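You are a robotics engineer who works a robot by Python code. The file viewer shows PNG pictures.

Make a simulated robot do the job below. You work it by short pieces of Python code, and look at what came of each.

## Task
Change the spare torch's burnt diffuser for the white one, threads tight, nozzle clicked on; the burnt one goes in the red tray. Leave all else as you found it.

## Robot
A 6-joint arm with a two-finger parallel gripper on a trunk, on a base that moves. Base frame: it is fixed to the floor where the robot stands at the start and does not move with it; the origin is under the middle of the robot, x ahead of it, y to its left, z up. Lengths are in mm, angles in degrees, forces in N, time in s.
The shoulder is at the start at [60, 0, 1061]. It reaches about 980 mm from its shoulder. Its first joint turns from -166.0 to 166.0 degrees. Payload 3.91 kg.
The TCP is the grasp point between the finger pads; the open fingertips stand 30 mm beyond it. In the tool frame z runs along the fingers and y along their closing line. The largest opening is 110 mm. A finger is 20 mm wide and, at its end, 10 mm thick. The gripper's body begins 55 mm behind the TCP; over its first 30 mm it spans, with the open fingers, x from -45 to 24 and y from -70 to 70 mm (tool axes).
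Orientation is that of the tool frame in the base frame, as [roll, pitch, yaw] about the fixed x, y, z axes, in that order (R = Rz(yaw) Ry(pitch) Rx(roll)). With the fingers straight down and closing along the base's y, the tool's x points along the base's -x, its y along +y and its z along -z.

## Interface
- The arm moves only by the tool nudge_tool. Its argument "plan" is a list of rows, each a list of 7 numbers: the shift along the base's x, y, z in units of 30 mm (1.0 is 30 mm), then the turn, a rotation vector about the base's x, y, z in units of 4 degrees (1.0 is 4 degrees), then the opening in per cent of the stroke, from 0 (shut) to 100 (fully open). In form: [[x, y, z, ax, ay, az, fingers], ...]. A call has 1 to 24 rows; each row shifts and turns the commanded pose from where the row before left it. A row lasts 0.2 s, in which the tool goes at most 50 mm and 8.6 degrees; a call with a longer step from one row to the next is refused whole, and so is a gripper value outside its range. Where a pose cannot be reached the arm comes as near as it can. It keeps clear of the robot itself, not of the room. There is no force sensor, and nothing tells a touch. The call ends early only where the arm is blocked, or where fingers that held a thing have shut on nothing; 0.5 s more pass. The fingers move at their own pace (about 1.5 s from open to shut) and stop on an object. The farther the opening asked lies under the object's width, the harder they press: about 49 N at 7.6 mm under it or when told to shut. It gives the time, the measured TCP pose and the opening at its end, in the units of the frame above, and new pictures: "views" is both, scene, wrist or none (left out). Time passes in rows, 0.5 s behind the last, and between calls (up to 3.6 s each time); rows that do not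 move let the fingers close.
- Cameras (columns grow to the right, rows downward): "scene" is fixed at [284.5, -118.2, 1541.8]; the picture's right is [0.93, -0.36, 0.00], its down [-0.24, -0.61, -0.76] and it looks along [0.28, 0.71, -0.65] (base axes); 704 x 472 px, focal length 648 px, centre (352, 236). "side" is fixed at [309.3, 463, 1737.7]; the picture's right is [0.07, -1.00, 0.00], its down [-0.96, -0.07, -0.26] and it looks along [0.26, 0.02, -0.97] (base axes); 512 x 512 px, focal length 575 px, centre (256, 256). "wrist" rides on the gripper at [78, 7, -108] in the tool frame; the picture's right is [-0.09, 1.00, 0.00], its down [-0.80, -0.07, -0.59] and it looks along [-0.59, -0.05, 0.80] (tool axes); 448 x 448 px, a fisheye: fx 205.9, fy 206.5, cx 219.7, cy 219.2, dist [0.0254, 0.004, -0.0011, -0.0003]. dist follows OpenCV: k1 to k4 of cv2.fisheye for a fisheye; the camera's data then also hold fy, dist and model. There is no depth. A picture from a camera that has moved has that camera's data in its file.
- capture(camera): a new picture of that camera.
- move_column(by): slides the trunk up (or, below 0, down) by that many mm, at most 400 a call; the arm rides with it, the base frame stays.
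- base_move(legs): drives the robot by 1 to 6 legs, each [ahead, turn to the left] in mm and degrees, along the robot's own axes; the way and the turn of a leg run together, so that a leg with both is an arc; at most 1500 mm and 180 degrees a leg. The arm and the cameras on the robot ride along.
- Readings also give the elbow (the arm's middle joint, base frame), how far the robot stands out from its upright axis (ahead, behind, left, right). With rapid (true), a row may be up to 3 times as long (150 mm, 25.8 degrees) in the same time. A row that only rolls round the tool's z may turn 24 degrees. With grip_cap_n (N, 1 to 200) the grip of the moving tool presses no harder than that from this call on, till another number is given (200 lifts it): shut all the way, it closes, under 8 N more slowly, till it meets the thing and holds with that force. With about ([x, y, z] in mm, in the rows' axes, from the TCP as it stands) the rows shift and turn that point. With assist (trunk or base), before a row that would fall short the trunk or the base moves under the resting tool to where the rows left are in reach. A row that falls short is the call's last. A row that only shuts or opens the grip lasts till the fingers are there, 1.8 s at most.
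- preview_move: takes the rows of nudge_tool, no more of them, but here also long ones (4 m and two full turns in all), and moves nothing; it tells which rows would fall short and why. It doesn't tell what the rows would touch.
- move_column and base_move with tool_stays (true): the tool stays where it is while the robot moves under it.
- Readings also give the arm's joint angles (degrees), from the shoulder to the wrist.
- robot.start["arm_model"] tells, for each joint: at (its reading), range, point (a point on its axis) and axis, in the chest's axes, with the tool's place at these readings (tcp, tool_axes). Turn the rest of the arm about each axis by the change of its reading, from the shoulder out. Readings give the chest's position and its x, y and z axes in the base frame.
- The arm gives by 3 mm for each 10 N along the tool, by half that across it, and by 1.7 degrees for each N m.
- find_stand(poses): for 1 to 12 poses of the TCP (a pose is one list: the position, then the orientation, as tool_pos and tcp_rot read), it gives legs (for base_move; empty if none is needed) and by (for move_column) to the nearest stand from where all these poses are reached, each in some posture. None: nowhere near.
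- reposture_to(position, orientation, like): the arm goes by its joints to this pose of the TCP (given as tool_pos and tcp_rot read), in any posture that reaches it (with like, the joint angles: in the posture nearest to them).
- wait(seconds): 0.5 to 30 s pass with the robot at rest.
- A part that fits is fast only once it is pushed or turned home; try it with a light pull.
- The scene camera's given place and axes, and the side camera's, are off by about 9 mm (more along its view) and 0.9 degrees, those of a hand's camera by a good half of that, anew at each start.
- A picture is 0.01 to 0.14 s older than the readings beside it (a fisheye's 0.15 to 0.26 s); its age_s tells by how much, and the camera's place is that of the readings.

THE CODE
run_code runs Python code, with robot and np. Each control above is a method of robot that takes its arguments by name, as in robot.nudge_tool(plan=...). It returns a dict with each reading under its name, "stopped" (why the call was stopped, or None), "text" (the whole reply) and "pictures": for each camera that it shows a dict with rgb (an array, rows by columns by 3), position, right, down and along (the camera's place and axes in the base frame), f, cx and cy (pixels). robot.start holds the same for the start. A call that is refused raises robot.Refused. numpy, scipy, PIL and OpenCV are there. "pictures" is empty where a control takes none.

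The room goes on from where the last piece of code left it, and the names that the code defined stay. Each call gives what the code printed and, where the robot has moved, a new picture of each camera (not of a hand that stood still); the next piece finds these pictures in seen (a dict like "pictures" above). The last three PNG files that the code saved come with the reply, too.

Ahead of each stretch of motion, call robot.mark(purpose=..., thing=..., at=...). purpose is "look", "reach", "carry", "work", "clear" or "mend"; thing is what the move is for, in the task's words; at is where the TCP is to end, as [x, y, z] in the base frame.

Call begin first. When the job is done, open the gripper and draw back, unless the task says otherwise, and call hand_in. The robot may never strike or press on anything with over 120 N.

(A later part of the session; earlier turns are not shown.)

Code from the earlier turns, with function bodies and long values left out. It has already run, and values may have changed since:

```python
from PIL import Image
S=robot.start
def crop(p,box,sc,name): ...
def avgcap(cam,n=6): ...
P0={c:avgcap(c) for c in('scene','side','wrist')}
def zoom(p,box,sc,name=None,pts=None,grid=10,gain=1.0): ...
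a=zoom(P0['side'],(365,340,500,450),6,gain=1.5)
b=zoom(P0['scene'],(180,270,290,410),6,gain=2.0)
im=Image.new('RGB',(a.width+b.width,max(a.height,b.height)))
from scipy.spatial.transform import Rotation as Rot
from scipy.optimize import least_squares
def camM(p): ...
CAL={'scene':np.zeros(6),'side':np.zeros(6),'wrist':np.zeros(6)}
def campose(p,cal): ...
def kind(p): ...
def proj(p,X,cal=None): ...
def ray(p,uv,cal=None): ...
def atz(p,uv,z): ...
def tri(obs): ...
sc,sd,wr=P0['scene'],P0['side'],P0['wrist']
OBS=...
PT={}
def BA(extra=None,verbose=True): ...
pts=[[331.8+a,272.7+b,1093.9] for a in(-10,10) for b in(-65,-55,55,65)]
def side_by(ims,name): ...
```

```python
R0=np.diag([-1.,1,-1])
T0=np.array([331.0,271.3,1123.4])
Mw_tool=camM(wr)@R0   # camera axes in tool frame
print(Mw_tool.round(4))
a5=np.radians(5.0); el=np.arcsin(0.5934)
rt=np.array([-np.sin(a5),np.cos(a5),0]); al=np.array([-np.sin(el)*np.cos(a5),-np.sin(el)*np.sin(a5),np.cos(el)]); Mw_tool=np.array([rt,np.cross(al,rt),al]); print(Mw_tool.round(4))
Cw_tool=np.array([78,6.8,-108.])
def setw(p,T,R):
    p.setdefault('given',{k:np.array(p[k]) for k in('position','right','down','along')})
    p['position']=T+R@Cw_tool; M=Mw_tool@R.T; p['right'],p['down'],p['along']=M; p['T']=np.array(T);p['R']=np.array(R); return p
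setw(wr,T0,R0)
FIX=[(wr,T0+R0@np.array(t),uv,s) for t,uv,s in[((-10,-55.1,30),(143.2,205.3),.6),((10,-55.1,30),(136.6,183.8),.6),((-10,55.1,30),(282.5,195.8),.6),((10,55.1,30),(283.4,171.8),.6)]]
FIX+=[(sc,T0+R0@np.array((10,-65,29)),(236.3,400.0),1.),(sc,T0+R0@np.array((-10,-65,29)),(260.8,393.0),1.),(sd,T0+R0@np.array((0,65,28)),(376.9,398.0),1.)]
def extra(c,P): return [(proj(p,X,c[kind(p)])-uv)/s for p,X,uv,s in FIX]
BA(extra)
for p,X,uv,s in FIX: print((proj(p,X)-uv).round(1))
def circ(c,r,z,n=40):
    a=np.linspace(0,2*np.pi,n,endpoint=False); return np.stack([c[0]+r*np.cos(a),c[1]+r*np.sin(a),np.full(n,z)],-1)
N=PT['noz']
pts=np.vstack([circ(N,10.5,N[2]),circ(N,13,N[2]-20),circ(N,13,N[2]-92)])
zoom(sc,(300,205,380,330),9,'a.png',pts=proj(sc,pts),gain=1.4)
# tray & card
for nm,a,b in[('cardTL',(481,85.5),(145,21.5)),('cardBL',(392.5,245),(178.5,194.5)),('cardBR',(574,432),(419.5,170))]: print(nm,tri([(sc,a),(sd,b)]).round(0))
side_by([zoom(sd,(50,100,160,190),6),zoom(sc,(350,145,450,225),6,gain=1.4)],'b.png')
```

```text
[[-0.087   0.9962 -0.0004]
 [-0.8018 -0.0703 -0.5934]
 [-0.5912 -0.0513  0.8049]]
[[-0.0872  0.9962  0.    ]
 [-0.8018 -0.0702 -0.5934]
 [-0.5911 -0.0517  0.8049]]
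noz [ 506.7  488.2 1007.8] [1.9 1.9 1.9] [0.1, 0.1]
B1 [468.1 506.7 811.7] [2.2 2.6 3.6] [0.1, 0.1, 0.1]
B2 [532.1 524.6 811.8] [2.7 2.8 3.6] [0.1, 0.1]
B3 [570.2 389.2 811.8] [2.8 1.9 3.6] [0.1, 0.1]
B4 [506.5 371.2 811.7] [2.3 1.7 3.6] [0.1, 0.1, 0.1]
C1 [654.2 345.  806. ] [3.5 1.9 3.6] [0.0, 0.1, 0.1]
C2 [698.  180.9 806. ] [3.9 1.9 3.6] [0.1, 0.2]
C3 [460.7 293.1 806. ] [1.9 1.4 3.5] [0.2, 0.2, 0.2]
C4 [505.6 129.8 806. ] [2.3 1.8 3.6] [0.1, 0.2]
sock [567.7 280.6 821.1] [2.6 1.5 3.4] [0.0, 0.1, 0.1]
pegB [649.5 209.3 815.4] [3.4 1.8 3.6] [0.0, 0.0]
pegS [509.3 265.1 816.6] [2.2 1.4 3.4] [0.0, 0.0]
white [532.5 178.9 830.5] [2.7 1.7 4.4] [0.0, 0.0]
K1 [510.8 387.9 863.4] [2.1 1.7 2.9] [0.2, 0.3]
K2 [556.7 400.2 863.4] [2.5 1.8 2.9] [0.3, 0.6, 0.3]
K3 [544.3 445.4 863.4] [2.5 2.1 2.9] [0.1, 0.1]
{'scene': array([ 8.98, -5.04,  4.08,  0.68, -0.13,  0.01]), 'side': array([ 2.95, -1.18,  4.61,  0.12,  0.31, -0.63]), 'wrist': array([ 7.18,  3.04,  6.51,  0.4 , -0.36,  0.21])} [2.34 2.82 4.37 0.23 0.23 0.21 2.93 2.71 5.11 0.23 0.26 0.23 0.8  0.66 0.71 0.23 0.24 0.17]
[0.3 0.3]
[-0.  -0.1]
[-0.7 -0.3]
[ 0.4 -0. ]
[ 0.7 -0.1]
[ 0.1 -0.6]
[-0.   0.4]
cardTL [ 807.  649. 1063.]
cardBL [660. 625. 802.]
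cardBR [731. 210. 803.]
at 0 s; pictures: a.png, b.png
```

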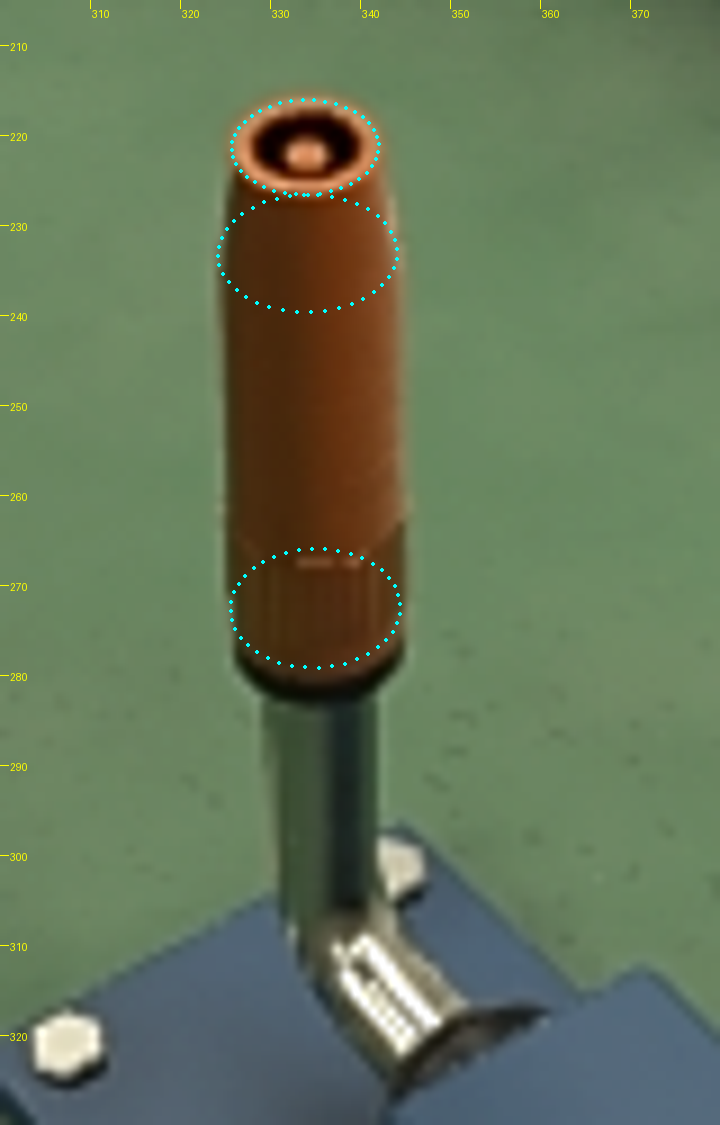

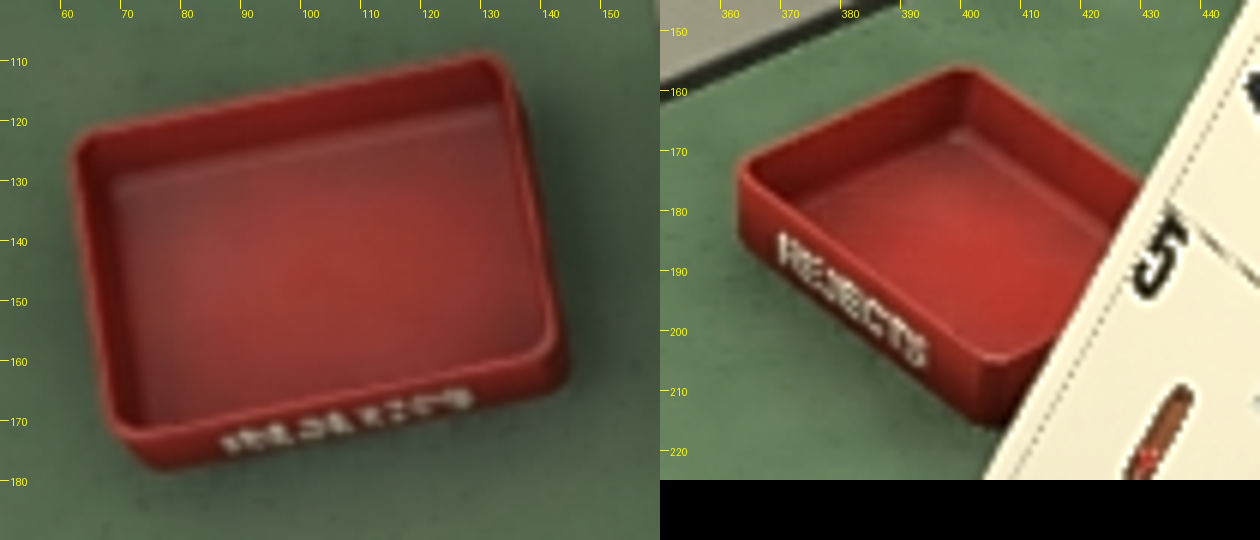

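```python
tr=[tri([(sc,a),(sd,b)]) for a,b in[((363.5,173),(69.5,171.5)),((400.5,156),(63,123)),((405,205),(141,158.5))]]
print(np.round(tr))
zt=np.mean([t[2] for t in tr])
trc=[atz(sd,q,zt) for q in[(68.5,173.5),(61,122),(133.5,107.5),(143,159)]]; print(np.round(trc),np.mean(trc,0))
TR=np.mean(trc,0)
print('edge',atz(sd,(55,421),800),atz(sd,(497,327),800),atz(sd,(0,433),800))
print('back',atz(sd,(18,66),800),atz(sd,(145,40),800))
poses=[[TR[0],TR[1],850,180,0,180],[507,488,985,180,0,180],[507,488,1110,180,0,180],[649,209,870,180,0,180],[509,265,840,180,0,180],[532,179,840,180,0,180],[TR[0],TR[1],1000,180,0,180]]
print(robot.find_stand(poses=poses)['text'])
d=(np.array([TR[0],TR[1],850])-T0)/30
print(robot.preview_move(plan=[[*d,0,0,0,50]])['text'])
zoom(wr,(0,0,448,260),3,'a.png',gain=1.5,grid=20)
zoom(sc,(0,0,704,472),2,'b.png',gain=1.4,grid=50)
```

```text
[[682. 812. 822.]
 [771. 836. 824.]
 [713. 692. 824.]]
[[678. 813. 823.]
 [773. 840. 823.]
 [809. 717. 823.]
 [713. 688. 823.]] [743.33551356 764.46923328 823.30853976]
edge [272.45232323 780.3347379  800.        ] [465.15865644  86.30442787 800.        ] [248.95404626 863.2707259  800.        ]
back [893.69544068 946.9986977  800.        ] [962.80849412 718.61629413 800.        ]
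legs: [[0.0, 71.6], [474.3, 0.0], [0.0, -71.6]]
by: 100.0
would fall short: row 1 (row 1: the arm is stretched; short by 282.0 mm and 0.0 degrees; no clear posture reaches the last pose from here; with assist the robot looks for a place from which the rows are in reach)
at 0 s; pictures: scene, wrist, side, a.png, b.png
```

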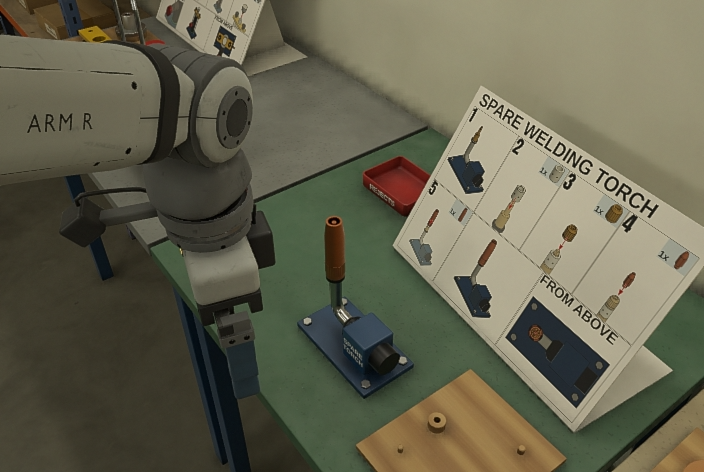

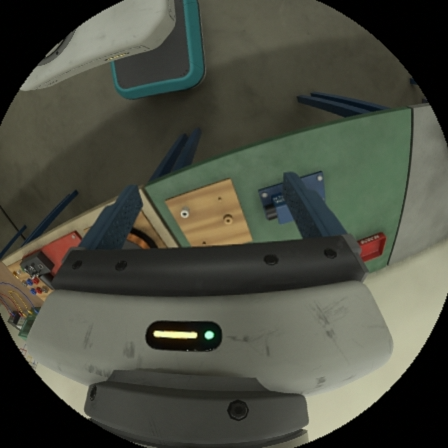

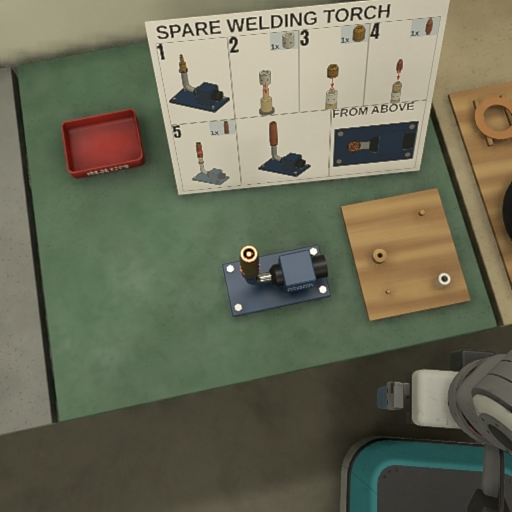

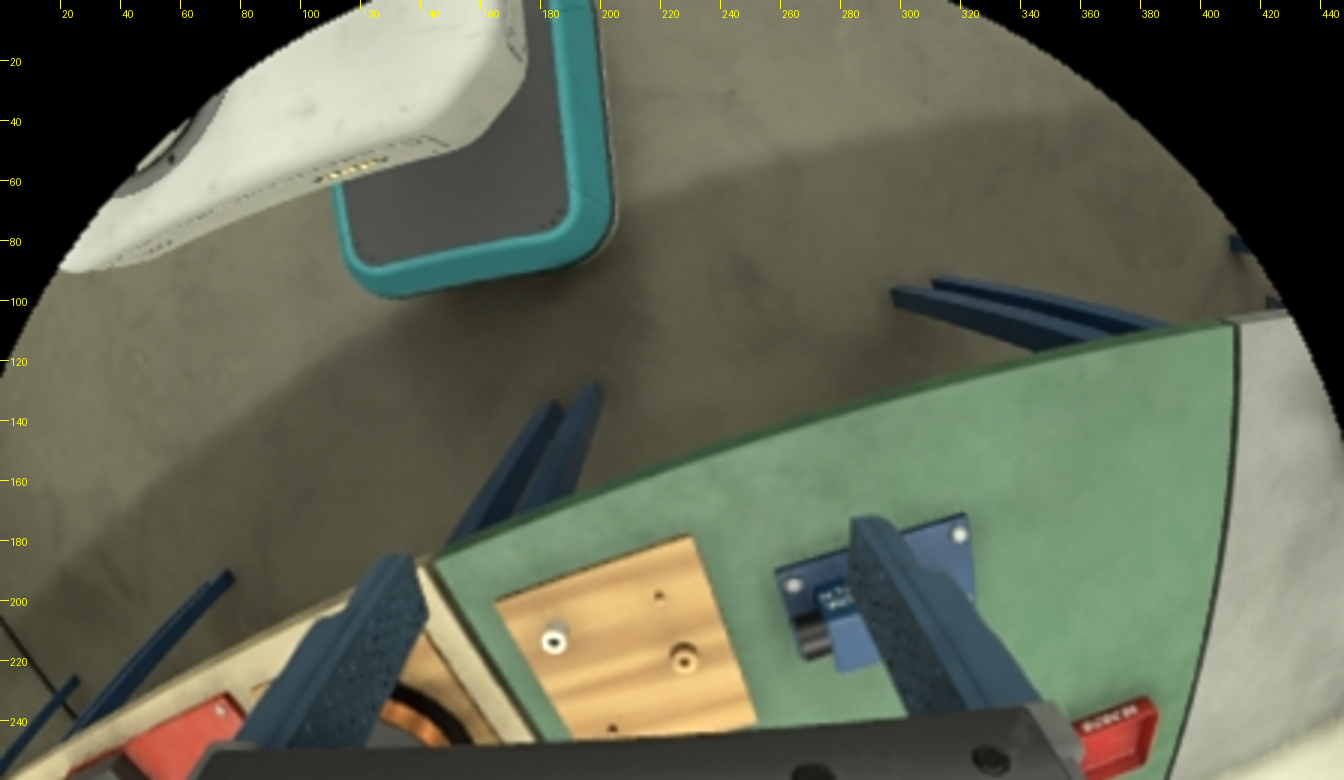

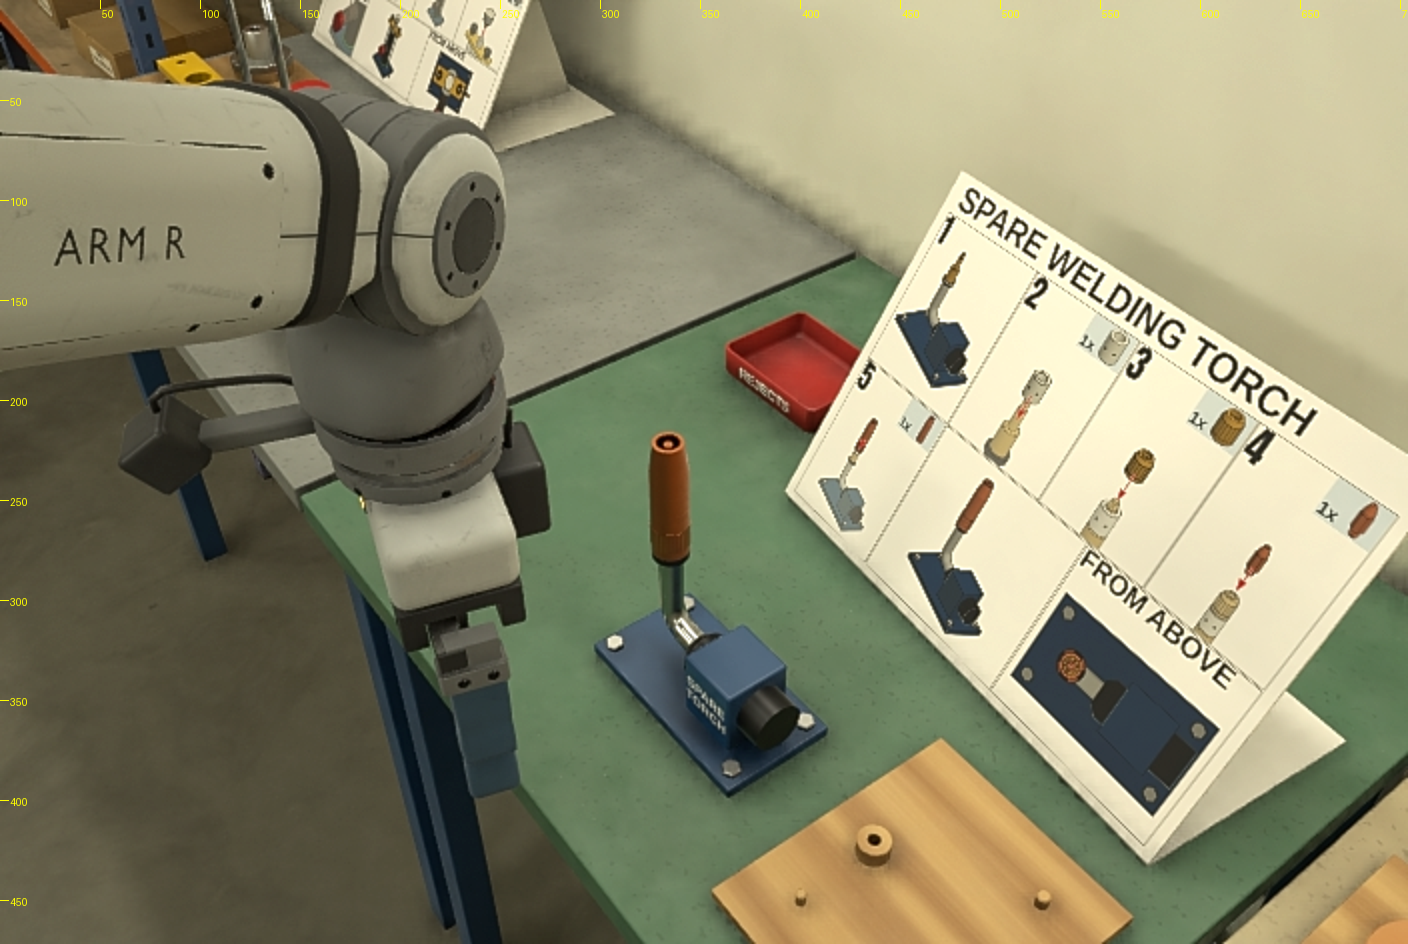

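```python
for q in[(297,97),(299,102),(311,93),(199,128),(185,134)]: print('leg',atz(wr,q,0).round(0))
for z in(200,250,300,350): print(z,atz(sd,(420,437),z).round(0),atz(sd,(341,500),z).round(0),atz(sd,(353,450),z).round(0),atz(wr,(160,93.5),z).round(0),atz(wr,(203,40),z).round(0),atz(wr,(201,82),z).round(0))
th=np.radians(76); d=400
c=d*np.array([np.cos(th),np.sin(th)]); Rz=np.array([[np.cos(th),-np.sin(th)],[np.sin(th),np.cos(th)]])
for q in[(297,97),(299,102),(311,93),(199,128),(185,134)]: print('leg in final base frame',(Rz.T@(atz(wr,q,0)[:2]-c)).round(0))
sh=c+Rz@[60,0]
for n in('noz','pegB','pegS','white'): print(n,np.linalg.norm(PT[n][:2]-sh).round(0),np.degrees(np.arctan2(*(PT[n][:2]-sh)[::-1])).round(0))
print(np.linalg.norm(TR[:2]-sh))
```

```text
leg [332. 728.   0.]
leg [362. 741.   0.]
leg [303. 816.   0.]
leg [497. 144.   0.]
leg [524.  56.   0.]
200 [270.  52. 200.] [107. 248. 200.] [227. 221. 200.] [260.   1. 200.] [ 33. 230. 200.] [234. 201. 200.]
250 [271.  65. 250.] [114. 255. 250.] [230. 229. 250.] [260.  15. 250.] [ 44. 232. 250.] [235. 205. 250.]
300 [272.  79. 300.] [121. 262. 300.] [233. 237. 300.] [260.  29. 300.] [ 55. 235. 300.] [237. 209. 300.]
350 [274.  92. 350.] [127. 269. 350.] [235. 244. 350.] [260.  42. 350.] [ 66. 238. 350.] [238. 213. 350.]
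leg in final base frame [ 386. -146.]
leg in final base frame [ 406. -172.]
leg in final base frame [465. -97.]
leg in final base frame [-140. -447.]
leg in final base frame [-219. -495.]
noz 398.0 6.0
pegB 588.0 -24.0
pegS 437.0 -24.0
white 499.0 -32.0
707.5999980422854
at 0 s; pictures: none, as the robot has not moved
```

```python
robot.mark(purpose='reach',thing='spare torch (stand from which torch, parts board and red tray are in reach)',at=[331,271,1123])
r=robot.base_move(legs=[[0,76],[400,0]],tool_stays=True)
print(r['text'])
RB=r
```

```text
clock: 16.2
tool_pos: [331.9, 272.0, 1123.5]
tcp_rot: [-180.0, 0.1, 179.8]
finger_gap: 110.3
joint angles: [79.6, -19.4, 0.0, 134.5, 0.1, 64.8, -3.2]
elbow: [-19.5, 291.4, 1450.2]
trunk travel left (down, up): [-486.0, 124.0]
robot x, y, heading: [63.7, 228.7, 76.2]
stands out: [260.0, 260.0, 281.0, 298.0]
chest position: [63.9, 228.6, 1060.5]
chest axes: [[0.2373, 0.9714, 0.0], [-0.9714, 0.2373, 0.0], [0.0, 0.0, 1.0]]
cut short: leg 2
at 16 s; pictures: scene, wrist, side
```

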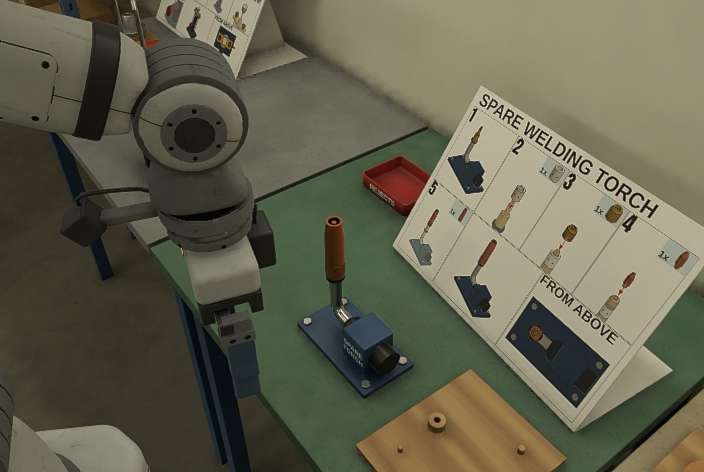

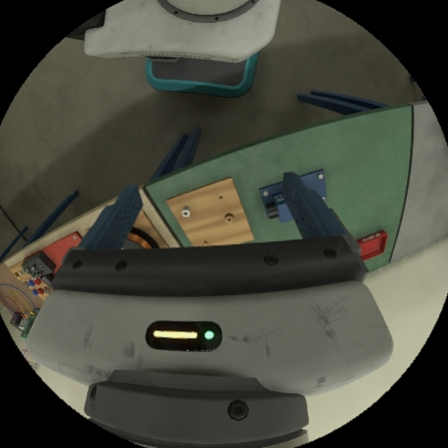

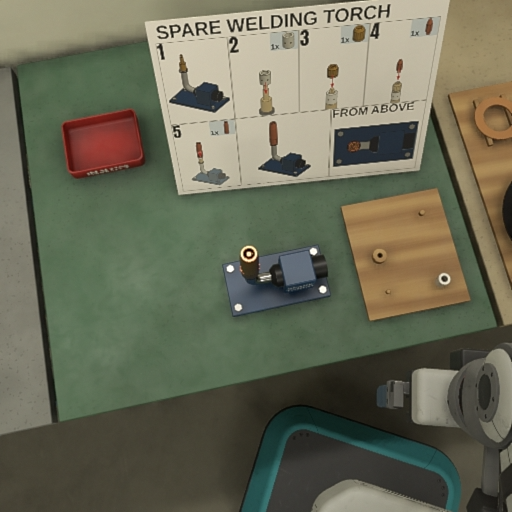

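```python
P1={c:avgcap(c,4) for c in('scene','side','wrist')}
robot.mark(purpose='reach',thing='spare torch (stand from which torch, parts board and red tray are in reach)',at=[371,432,1123])
r=robot.base_move(legs=[[165,0]])
print(r['text']); RB2=r
P2={c:avgcap(c) for c in('scene','side','wrist')}
print({k:P2['wrist'][k] for k in('position','right','down','along')})
```

```text
clock: 18.1
tool_pos: [369.2, 435.9, 1122.8]
tcp_rot: [-180.0, 0.2, 180.0]
finger_gap: 110.3
joint angles: [79.6, -19.4, 0.0, 134.5, 0.1, 64.8, -3.2]
elbow: [14.1, 455.4, 1453.7]
trunk travel left (down, up): [-486.0, 124.0]
robot x, y, heading: [99.4, 389.8, 76.4]
stands out: [260.0, 260.0, 281.0, 298.0]
chest position: [100.9, 390.4, 1060.7]
chest axes: [[0.2338, 0.9723, -0.0007], [-0.9723, 0.2338, 0.0], [0.0001, 0.0007, 1.0]]
{'position': array([ 290.4,  440.4, 1230. ]), 'right': array([0.0887, 0.9961, 0.0005]), 'down': array([ 0.7991, -0.0714,  0.597 ]), 'along': array([ 0.5948, -0.0526, -0.8022])}
at 18 s; pictures: scene, wrist, side
```

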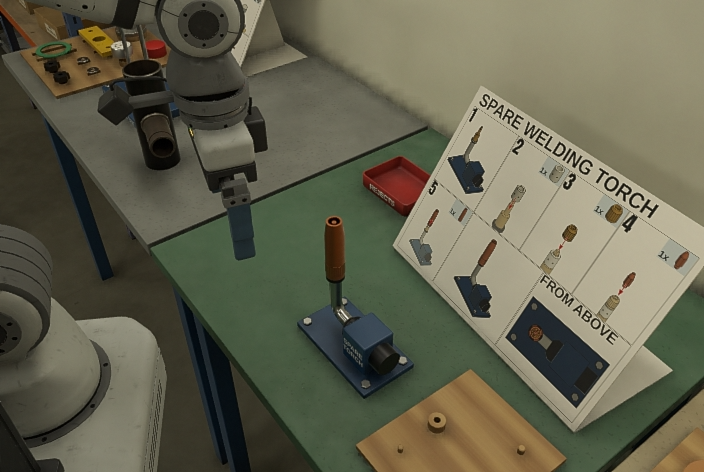

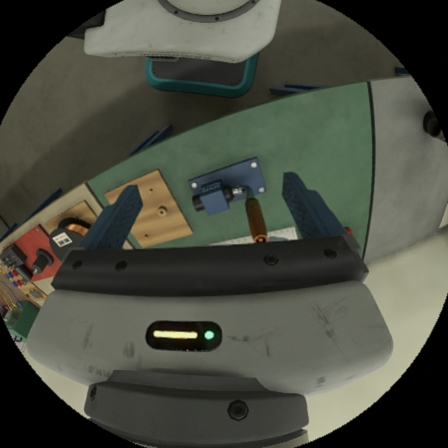

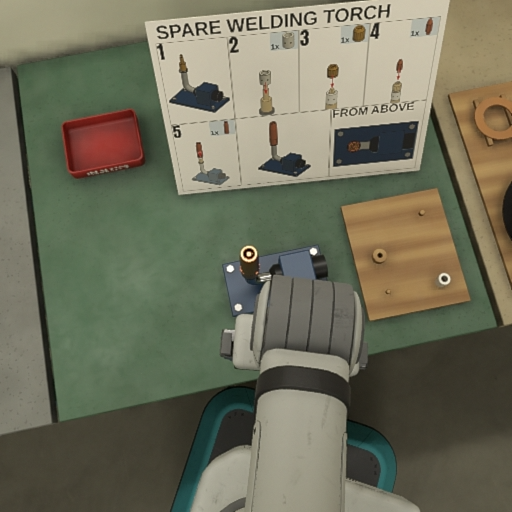

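```python
AM=S['arm_model']
def FK(q):
    p=np.array(AM['tcp'],float); R=np.array(AM['tool_axes'],float).T
    for i in range(6,-1,-1):
        ax=np.array(AM['axis'][i],float)
        if not ax.any(): continue
        Q=Rot.from_rotvec(ax/np.linalg.norm(ax)*np.radians(q[i]-AM['at'][i])).as_matrix(); o=np.array(AM['point'][i])
        p=o+Q@(p-o); R=Q@R
    return p,R
def RZ(a): return Rot.from_euler('z',a,degrees=True).as_matrix()
def FKw(q):
    p,R=FK(q); return np.array([100.5,390.2,1060.6])+RZ(76.4)@p,RZ(76.4)@R
print(FKw(RB2['joint angles'])[0])
C={'T':np.array([369.0,434.5,1122.8]),'yaw':0.0,'g':100.0}
LOG=[]
def send(way,cap=None,quiet=False):
    """way: list of (T, yaw, grip%) absolute rows"""
    for k in range(0,len(way),24):
        rows=[];T=C['T'];y=C['yaw']
        for Tn,yn,g in way[k:k+24]:
            d=(np.array(Tn)-T)/30; rows.append([float(d[0]),float(d[1]),float(d[2]),0,0,float((yn-y)/4),float(g)]); T=np.array(Tn,float);y=yn
        kw={} if cap is None else {'grip_cap_n':cap}
        r=robot.nudge_tool(plan=rows,**kw)
        C.update(T=T,yaw=y,g=g); LOG.append((T.copy(),y,r))
        odd={a:b for a,b in r.items() if a not in RB2 and a!='pictures'}
        if r['stopped'] or odd: print('!!',r['text']); return r
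    if not quiet: show(r)
    return r
def show(r):
    rr=Rot.from_matrix(Rot.from_euler('xyz',r['tcp_rot'],degrees=True).as_matrix()@(RZ(C['yaw'])@R0).T).as_rotvec(degrees=True)
    print('t',r['clock'],'cmd',C['T'].round(1),round(C['yaw'],1),'| read-cmd',(r['tool_pos']-C['T']).round(1),rr.round(1),'| fk-cmd',(FKw(r['joint angles'])[0]-C['T']).round(1),'| gap',r['finger_gap'],'q',r['joint angles'],'tr',r['trunk travel left (down, up)'][1])
def path(pts,yaw=None,g=None,step=30,rad=25,n=None,gspan=(0,1),yspan=(0,1)):
    """smooth rows through pts (corners rounded), easing in and out"""
    P=[C['T']]+[np.array(p,float) for p in pts]; D=[P[0]]
    for i in range(1,len(P)-1):
        a,b,c=P[i-1],P[i],P[i+1]; la,lc=np.linalg.norm(a-b),np.linalg.norm(c-b); ra=min(rad,la/2);rc=min(rad,lc/2)
        A=b+(a-b)/la*ra;B=b+(c-b)/lc*rc
        D+=[(1-t)**2*A+2*t*(1-t)*b+t*t*B for t in np.linspace(0,1,9)]
    D=np.array(D+[P[-1]]); s=np.r_[0,np.cumsum(np.linalg.norm(np.diff(D,axis=0),axis=1))]
    y0=C['yaw'];y1=y0 if yaw is None else yaw; g0=C['g'];g1=g0 if g is None else g
    if n is None: n=int(max(2,np.ceil(1.5*s[-1]/step),np.ceil(1.5*abs(y1-y0)/8.3/(yspan[1]-yspan[0]))))
    out=[]
    for k in range(1,n+1):
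        t=k/n;u=3*t*t-2*t**3
        T=np.array([np.interp(u*s[-1],s,D[:,j]) for j in range(3)])
        ug=np.clip((u-gspan[0])/(gspan[1]-gspan[0]),0,1); uy=np.clip((u-yspan[0])/(yspan[1]-yspan[0]),0,1)
        out.append((T,y0+(y1-y0)*uy,g0+(g1-g0)*ug))
    return out
def snap(n=5,cams=('scene','wrist','side')):
    P={c:avgcap(c,n) for c in cams}
    if 'wrist' in P:
        R=RZ(C['yaw'])@R0; setw(P['wrist'],C['T'],R); g=P['wrist']['given']
        Rg=camM(g).T@Mw_tool
        print('  cam-read - cmd',(g['position']-Rg@Cw_tool-C['T']).round(1),Rot.from_matrix(Rg@R.T).as_rotvec(degrees=True).round(2))
    return P
setw(P2['wrist'],C['T'],R0)
N=PT['noz'].copy()
robot.mark(purpose='reach',thing='nozzle',at=[round(N[0]),round(N[1]),985])
r=send(path([[N[0],N[1],1075],[N[0],N[1],1048]],g=42,rad=40))
P3=snap()
w=P3['wrist']
zoom(w,(160,110,280,250),8,'a.png',pts=proj(w,np.vstack([circ(N,10.5,N[2],16),[PT[k] for k in('B1','B2','B3','B4')]])),gain=1.5)
zoom(P3['scene'],(300,150,370,240),12,'b.png',gain=1.8,pts=proj(sc,[C['T']+R0@[a,-23.1-10,29] for a in(-10,10)]))
w=P2['wrist']
zoom(w,(100,150,290,255),7,'c.png',pts=proj(w,list(PT.values())),gain=1.3)
```

```text
[ 368.43646935  434.55916463 1122.82777903]
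!! clock: 20.5
tool_pos: [506.6, 487.0, 1048.5]
tcp_rot: [-179.9, -0.1, -180.0]
finger_gap: 45.0
joint angles: [70.8, 6.2, 0.0, 122.3, 0.0, 51.4, 5.7]
elbow: [194.6, 458.5, 1452.5]
joints allow a turn about the tool's z of: [160.0, -170.0]
trunk travel left (down, up): [-486.0, 124.0]
robot x, y, heading: [99.4, 389.8, 76.4]
stands out: [260.0, 260.0, 280.0, 427.0]
chest position: [101.0, 390.0, 1060.7]
chest axes: [[0.2339, 0.9723, -0.0002], [-0.9723, 0.2339, 0.0002], [0.0002, 0.0002, 1.0]]
  cam-read - cmd [ 2.3 -1.8  0.2] [ 0.13 -0.11 -0.11]
at 21 s; pictures: scene, wrist, side, a.png, b.png, c.png
```

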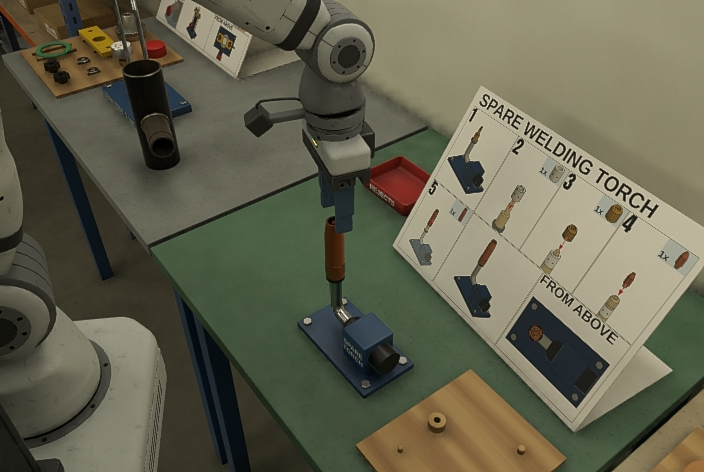

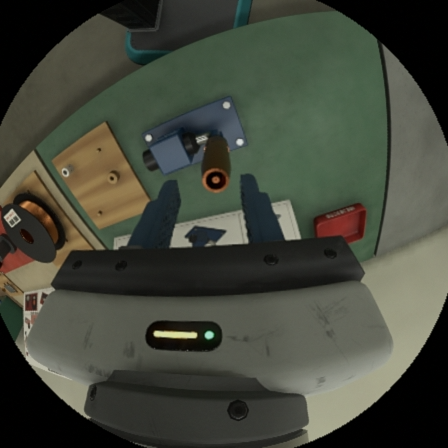

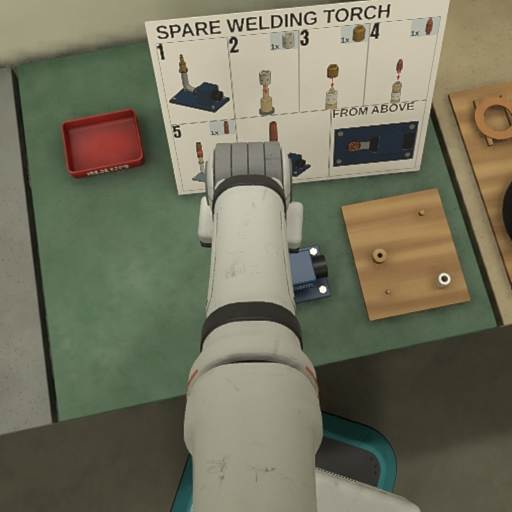

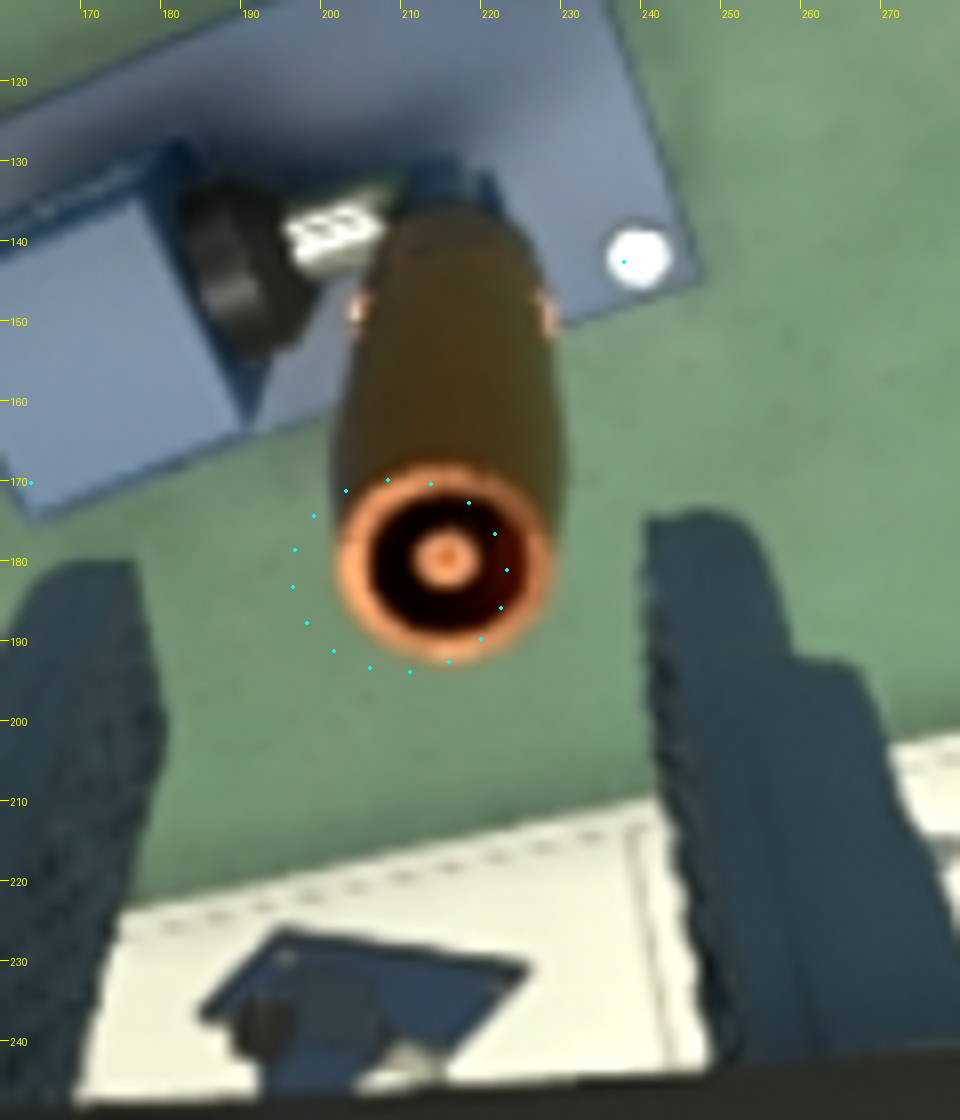

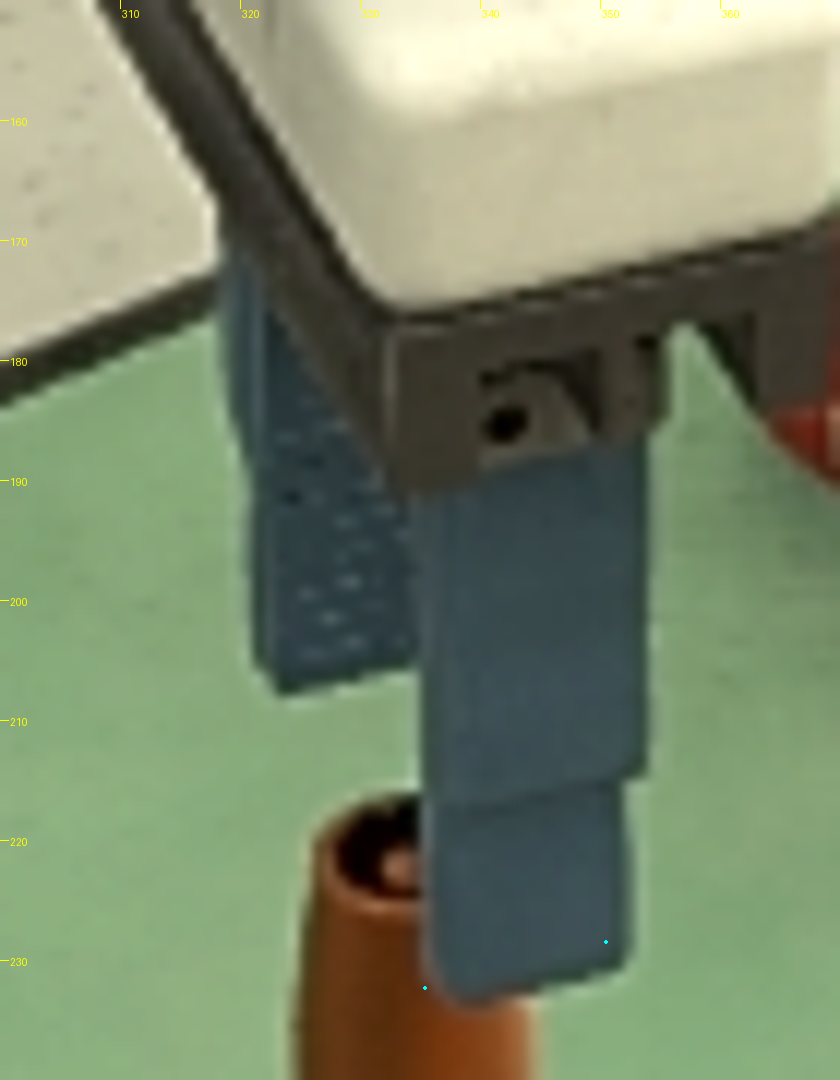

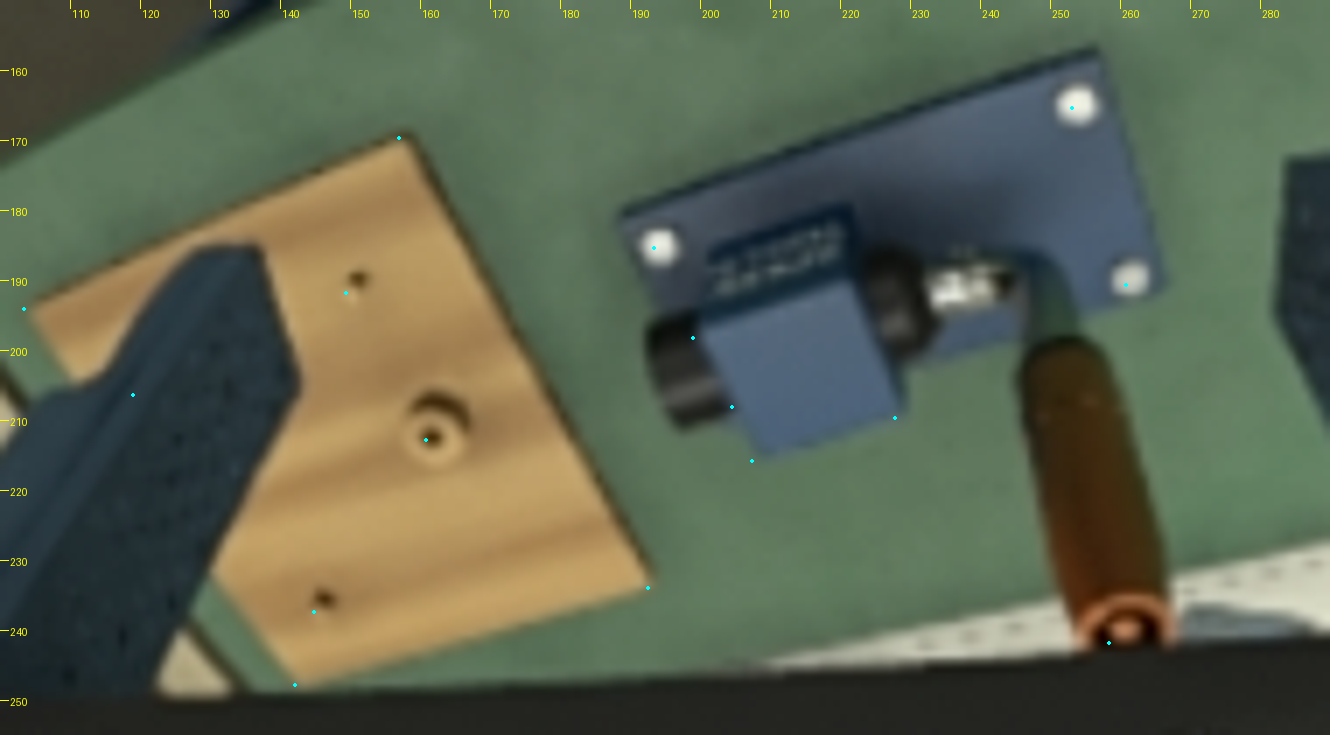

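```python
RB2["joints allow a turn about the tool's z of"]=None
show(r)
w=P3['wrist']
zoom(w,(45,110,165,235),9,'a.png',gain=1.5)
zoom(w,(135,90,255,200),9,'b.png',gain=1.2)
zoom(P2['scene'],(215,190,275,270),12,'c.png',gain=1.8)
```

```text
t 20.5 cmd [ 506.7  488.2 1048. ] 0.0 | read-cmd [-0.1 -1.2  0.5] [-0.1  0.1  0. ] | fk-cmd [ 0.2 -1.3  0.5] | gap 45.0 q [70.8, 6.2, 0.0, 122.3, 0.0, 51.4, 5.7] tr 124.0
at 21 s; pictures: a.png, b.png, c.png
```

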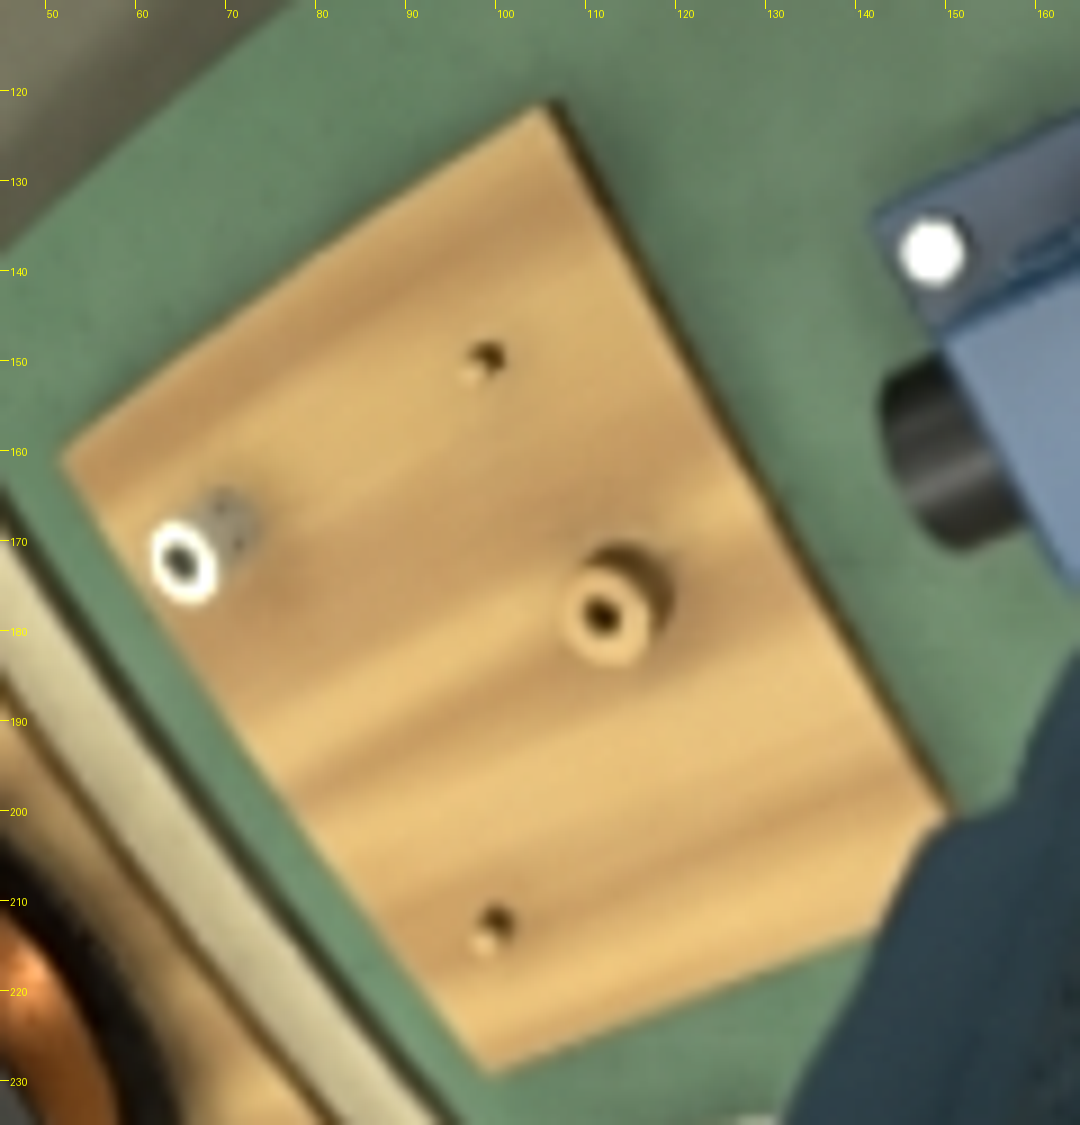

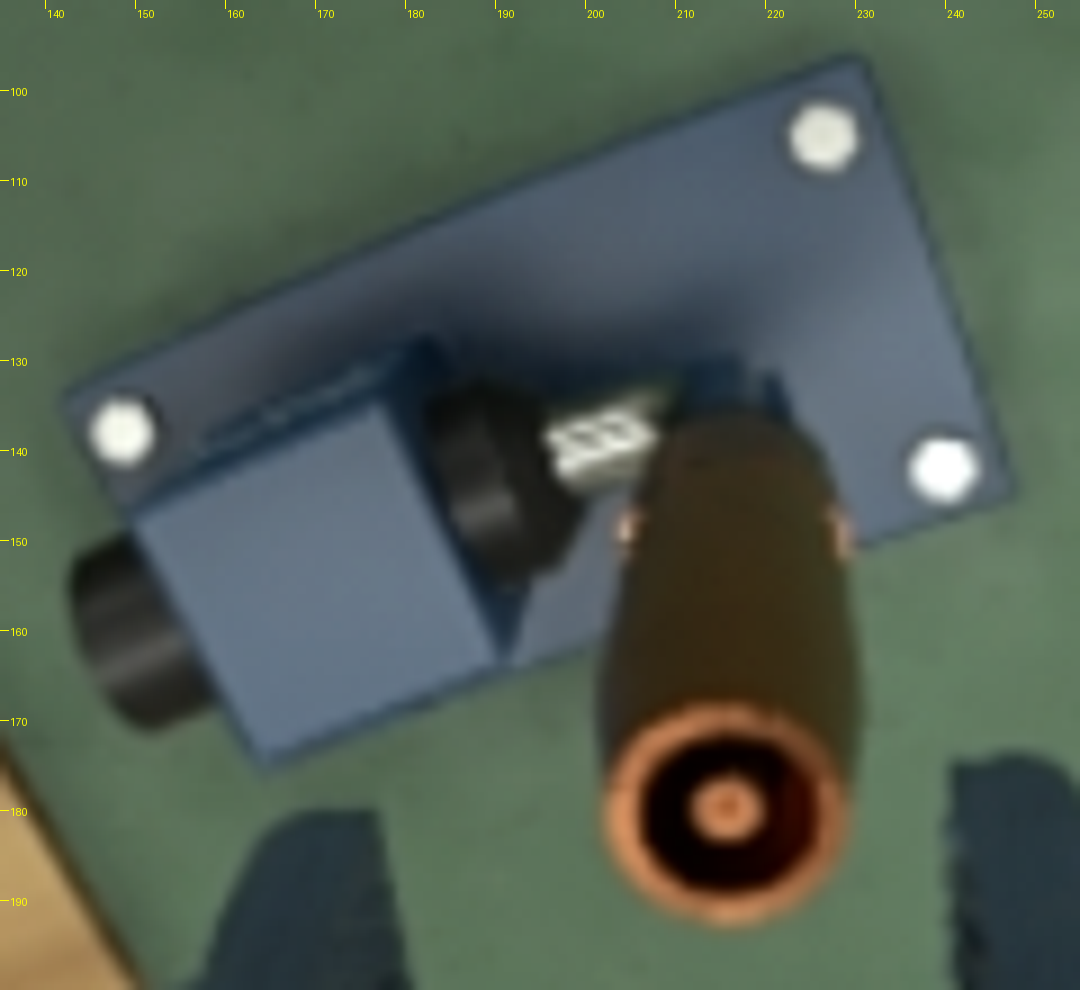

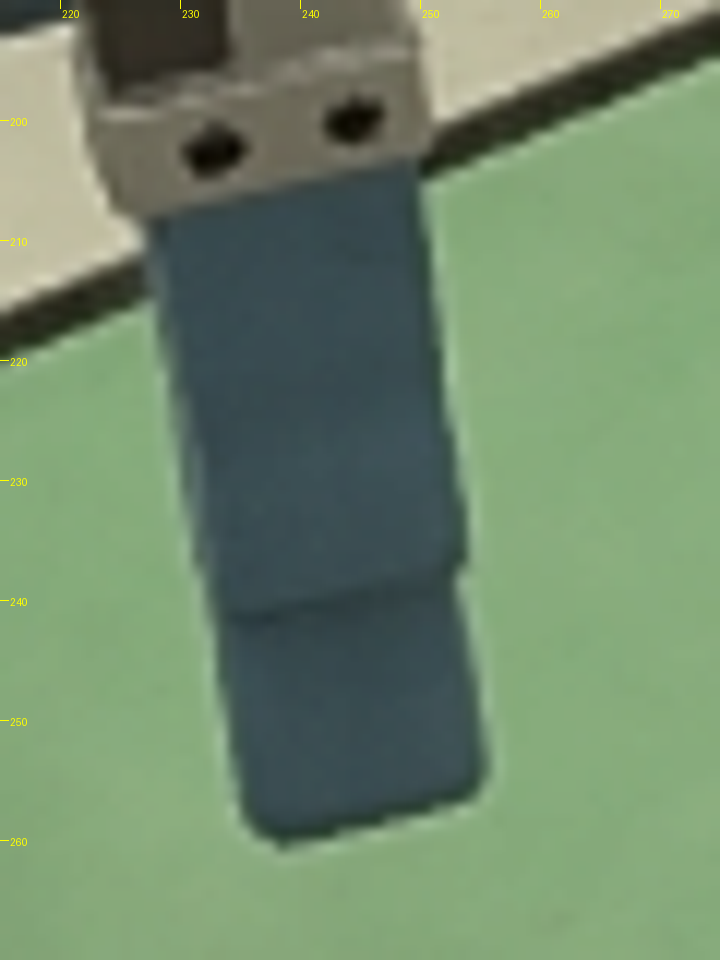

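```python
w3,w2=P3['wrist'],P2['wrist']
wr['hid']='h0';w2['hid']='h2';w3['hid']='h3'
HP={'h0':(T0,R0,1.5,.3),'h2':(w2['T'],R0,.8,.2),'h3':(w3['T'],R0,.01,.15)}
for n,uv in dict(B1=(226.5,105.1),B2=(239.8,142.1),B4=(148.6,137.9),C3=(105.2,121.2),C4=(51.3,160.8),C2=(99.6,229.8),sock=(112.0,178.3),white=(65.3,172.4),pegB=(98.7,214.6),pegS=(97.4,151.4),K1=(149.7,147.8),K2=(164.5,175.6),K3=(190.3,163.8),noz=(215.7,180.2)).items(): OBS[n].append((w3,uv))
for n,uv in dict(B1=(253.8,164.8),B2=(261.5,189.7),B4=(194.2,185.1),C3=(157.8,169.2),C4=(104.2,194.5),C1=(193.6,233.3),C2=(142.8,247.8),sock=(161.9,212.4),noz=(260.7,240.5)).items(): OBS[n].append((w2,uv))
FIX=[(wr,'h0',t,uv,.6) for t,uv in[((-10,-55.1,30),(143.2,205.3)),((10,-55.1,30),(136.6,183.8)),((-10,55.1,30),(282.5,195.8)),((10,55.1,30),(283.4,171.8))]]
FIX+=[(w3,'h3',t,uv,.6) for t,uv in[((-10,-22.5,30),(181.0,202)),((10,-22.5,30),(176.7,179.5)),((10,22.5,30),(240.3,174.3))]]
FIX+=[(sc,'h0',(10,-65,29),(236.3,400.0),1.),(sc,'h0',(-10,-65,29),(260.8,393.0),1.),(sd,'h0',(0,65,28),(376.9,398.0),1.)]
FIX+=[(sc,'h2',(10,-65,29),(236.3,261.2),.8),(sc,'h2',(-10,-65,29),(256.2,256.3),.8),(sc,'h3',(10,-32.5,29),(336.9,234.3),.7),(sc,'h3',(-10,-32.5,29),(353.0,230.6),.7),(sc,'h3',(10,22.5,30),(322.5,208.2),.7)]
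HC={}
def BA2(verbose=True):
    names=list(OBS); hs=list(HP); k=18+3*len(names)
    x0=np.concatenate([CAL['scene'],CAL['side'],CAL['wrist']]+[PT[n] if n in PT else tri(OBS[n]) for n in names]+[np.zeros(6*len(hs))])
    def unpack(x):
        c={'scene':x[:6],'side':x[6:12],'wrist':x[12:18]}; P={n:x[18+3*i:21+3*i] for i,n in enumerate(names)}
        H={h:(HP[h][0]+x[k+6*i:k+6*i+3],Rot.from_rotvec(x[k+6*i+3:k+6*i+6],degrees=True).as_matrix()@HP[h][1],x[k+6*i:k+6*i+6]) for i,h in enumerate(hs)}
        return c,P,H
    def pp(p,H):
        if 'hid' not in p: return p
        q=dict(p); return setw(q,*H[p['hid']][:2])
    def res(x):
        c,P,H=unpack(x)
        r=[c['scene']/[6,6,9,.55,.55,.55],c['side']/[6,6,9,.55,.55,.55],c['wrist']/[4,4,6,.35,.35,.35]]
        for h in hs: r.append(H[h][2]/np.repeat(HP[h][2:],3))
        for n in names:
            for p,uv in OBS[n]: r.append((proj(pp(p,H),P[n],c[kind(p)])-uv)/(0.5 if n[0]=='K' else .25))
        for g in(['B1','B2','B3','B4'],['C1','C2','C3','C4'],['K1','K2','K3']):
            z=np.array([P[n][2] for n in g]); r.append((z-z.mean())/0.1)
        for p,h,t,uv,s in FIX: r.append((proj(pp(p,H),H[h][0]+H[h][1]@np.array(t),c[kind(p)])-uv)/s)
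        return np.concatenate([np.ravel(a) for a in r])
    s=least_squares(res,x0,loss='soft_l1',f_scale=2); x=s.x; c,P,H=unpack(x); CAL.update(c); PT.update(P); HC.update(H)
    sg=np.sqrt(np.diag(np.linalg.inv(s.jac.T@s.jac)))
    if verbose:
        for i,n in enumerate(names): print(n,PT[n].round(1),sg[18+3*i:21+3*i].round(1),[float(np.linalg.norm(proj(pp(p,H),PT[n])-uv).round(1)) for p,uv in OBS[n]])
        print([(proj(pp(p,H),H[h][0]+H[h][1]@np.array(t))-uv).round(1).tolist() for p,h,t,uv,s in FIX])
    print({k:v.round(2) for k,v in CAL.items()},sg[:18].round(2)); print({h:H[h][2].round(2) for h in hs})
BA2()
```

```text
noz [ 505.5  492.9 1007.1] [0.4 0.3 0.7] [0.1, 0.1, 0.1, 0.1]
B1 [467.  510.7 811.2] [0.7 0.7 1.5] [0.1, 0.1, 0.1, 0.0, 0.2]
B2 [530.7 529.1 811.2] [0.8 0.8 1.5] [0.2, 0.1, 0.1, 0.1]
B3 [569.9 393.9 811.2] [1.  0.7 1.5] [0.1, 0.1]
B4 [506.3 375.4 811.2] [0.8 0.7 1.5] [0.2, 0.2, 0.1, 0.1, 0.1]
C1 [654.6 350.5 804.7] [1.4 0.9 1.6] [0.1, 0.1, 0.1, 0.3]
C2 [699.8 186.4 804.7] [1.8 1.3 1.6] [0.1, 0.1, 0.2, 0.2]
C3 [461.1 297.1 804.7] [0.9 0.9 1.6] [0.2, 0.1, 0.2, 0.1, 0.1]
C4 [507.4 133.8 804.7] [1.3 1.5 1.6] [0.1, 0.4, 0.1, 0.2]
sock [568.4 285.4 819.7] [1.1 0.9 1.5] [0.1, 0.0, 0.2, 0.2, 0.1]
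pegB [650.6 214.3 814.5] [1.5 1.2 1.7] [0.1, 0.2, 0.3]
pegS [510.3 269.5 815. ] [1.  1.  1.5] [0.2, 0.1, 0.5]
white [534.7 182.5 826.5] [1.3 1.3 1.9] [0.1, 0.2, 0.2]
K1 [510.7 392.4 862.5] [0.8 0.7 1.3] [0.3, 0.3, 0.1]
K2 [557.  405.4 862.5] [1.  0.7 1.3] [0.4, 0.8, 0.5, 1.1]
K3 [543.7 450.  862.5] [0.9 0.7 1.3] [0.3, 0.1, 0.3]
[[0.1, 0.3], [-0.2, -0.1], [-0.8, -0.1], [0.3, 0.2], [0.9, 0.3], [0.5, -0.5], [-1.0, -0.3], [0.8, 0.0], [0.1, -0.4], [0.7, 0.6], [0.3, 0.2], [-0.2, 0.2], [0.2, -0.6], [-0.7, -0.7], [0.2, -0.0]]
{'scene': array([10.14, -6.22,  5.51,  0.61,  0.13,  0.31]), 'side': array([-0.64, -0.18,  4.94,  0.11,  0.38, -0.2 ]), 'wrist': array([ 6.43,  3.25,  6.48,  0.3 , -0.65,  0.24])} [2.24 2.17 3.09 0.15 0.16 0.16 2.43 2.31 2.77 0.17 0.18 0.17 0.56 0.48 0.6  0.16 0.18 0.15]
{'h0': array([-0.03,  2.46, -0.78, -0.08, -0.12,  0.13]), 'h2': array([-0.12,  0.28,  0.46,  0.07, -0.13,  0.  ]), 'h3': array([-0.  , -0.  , -0.  ,  0.03,  0.07, -0.01])}
at 21 s; pictures: none, as the robot has not moved
```

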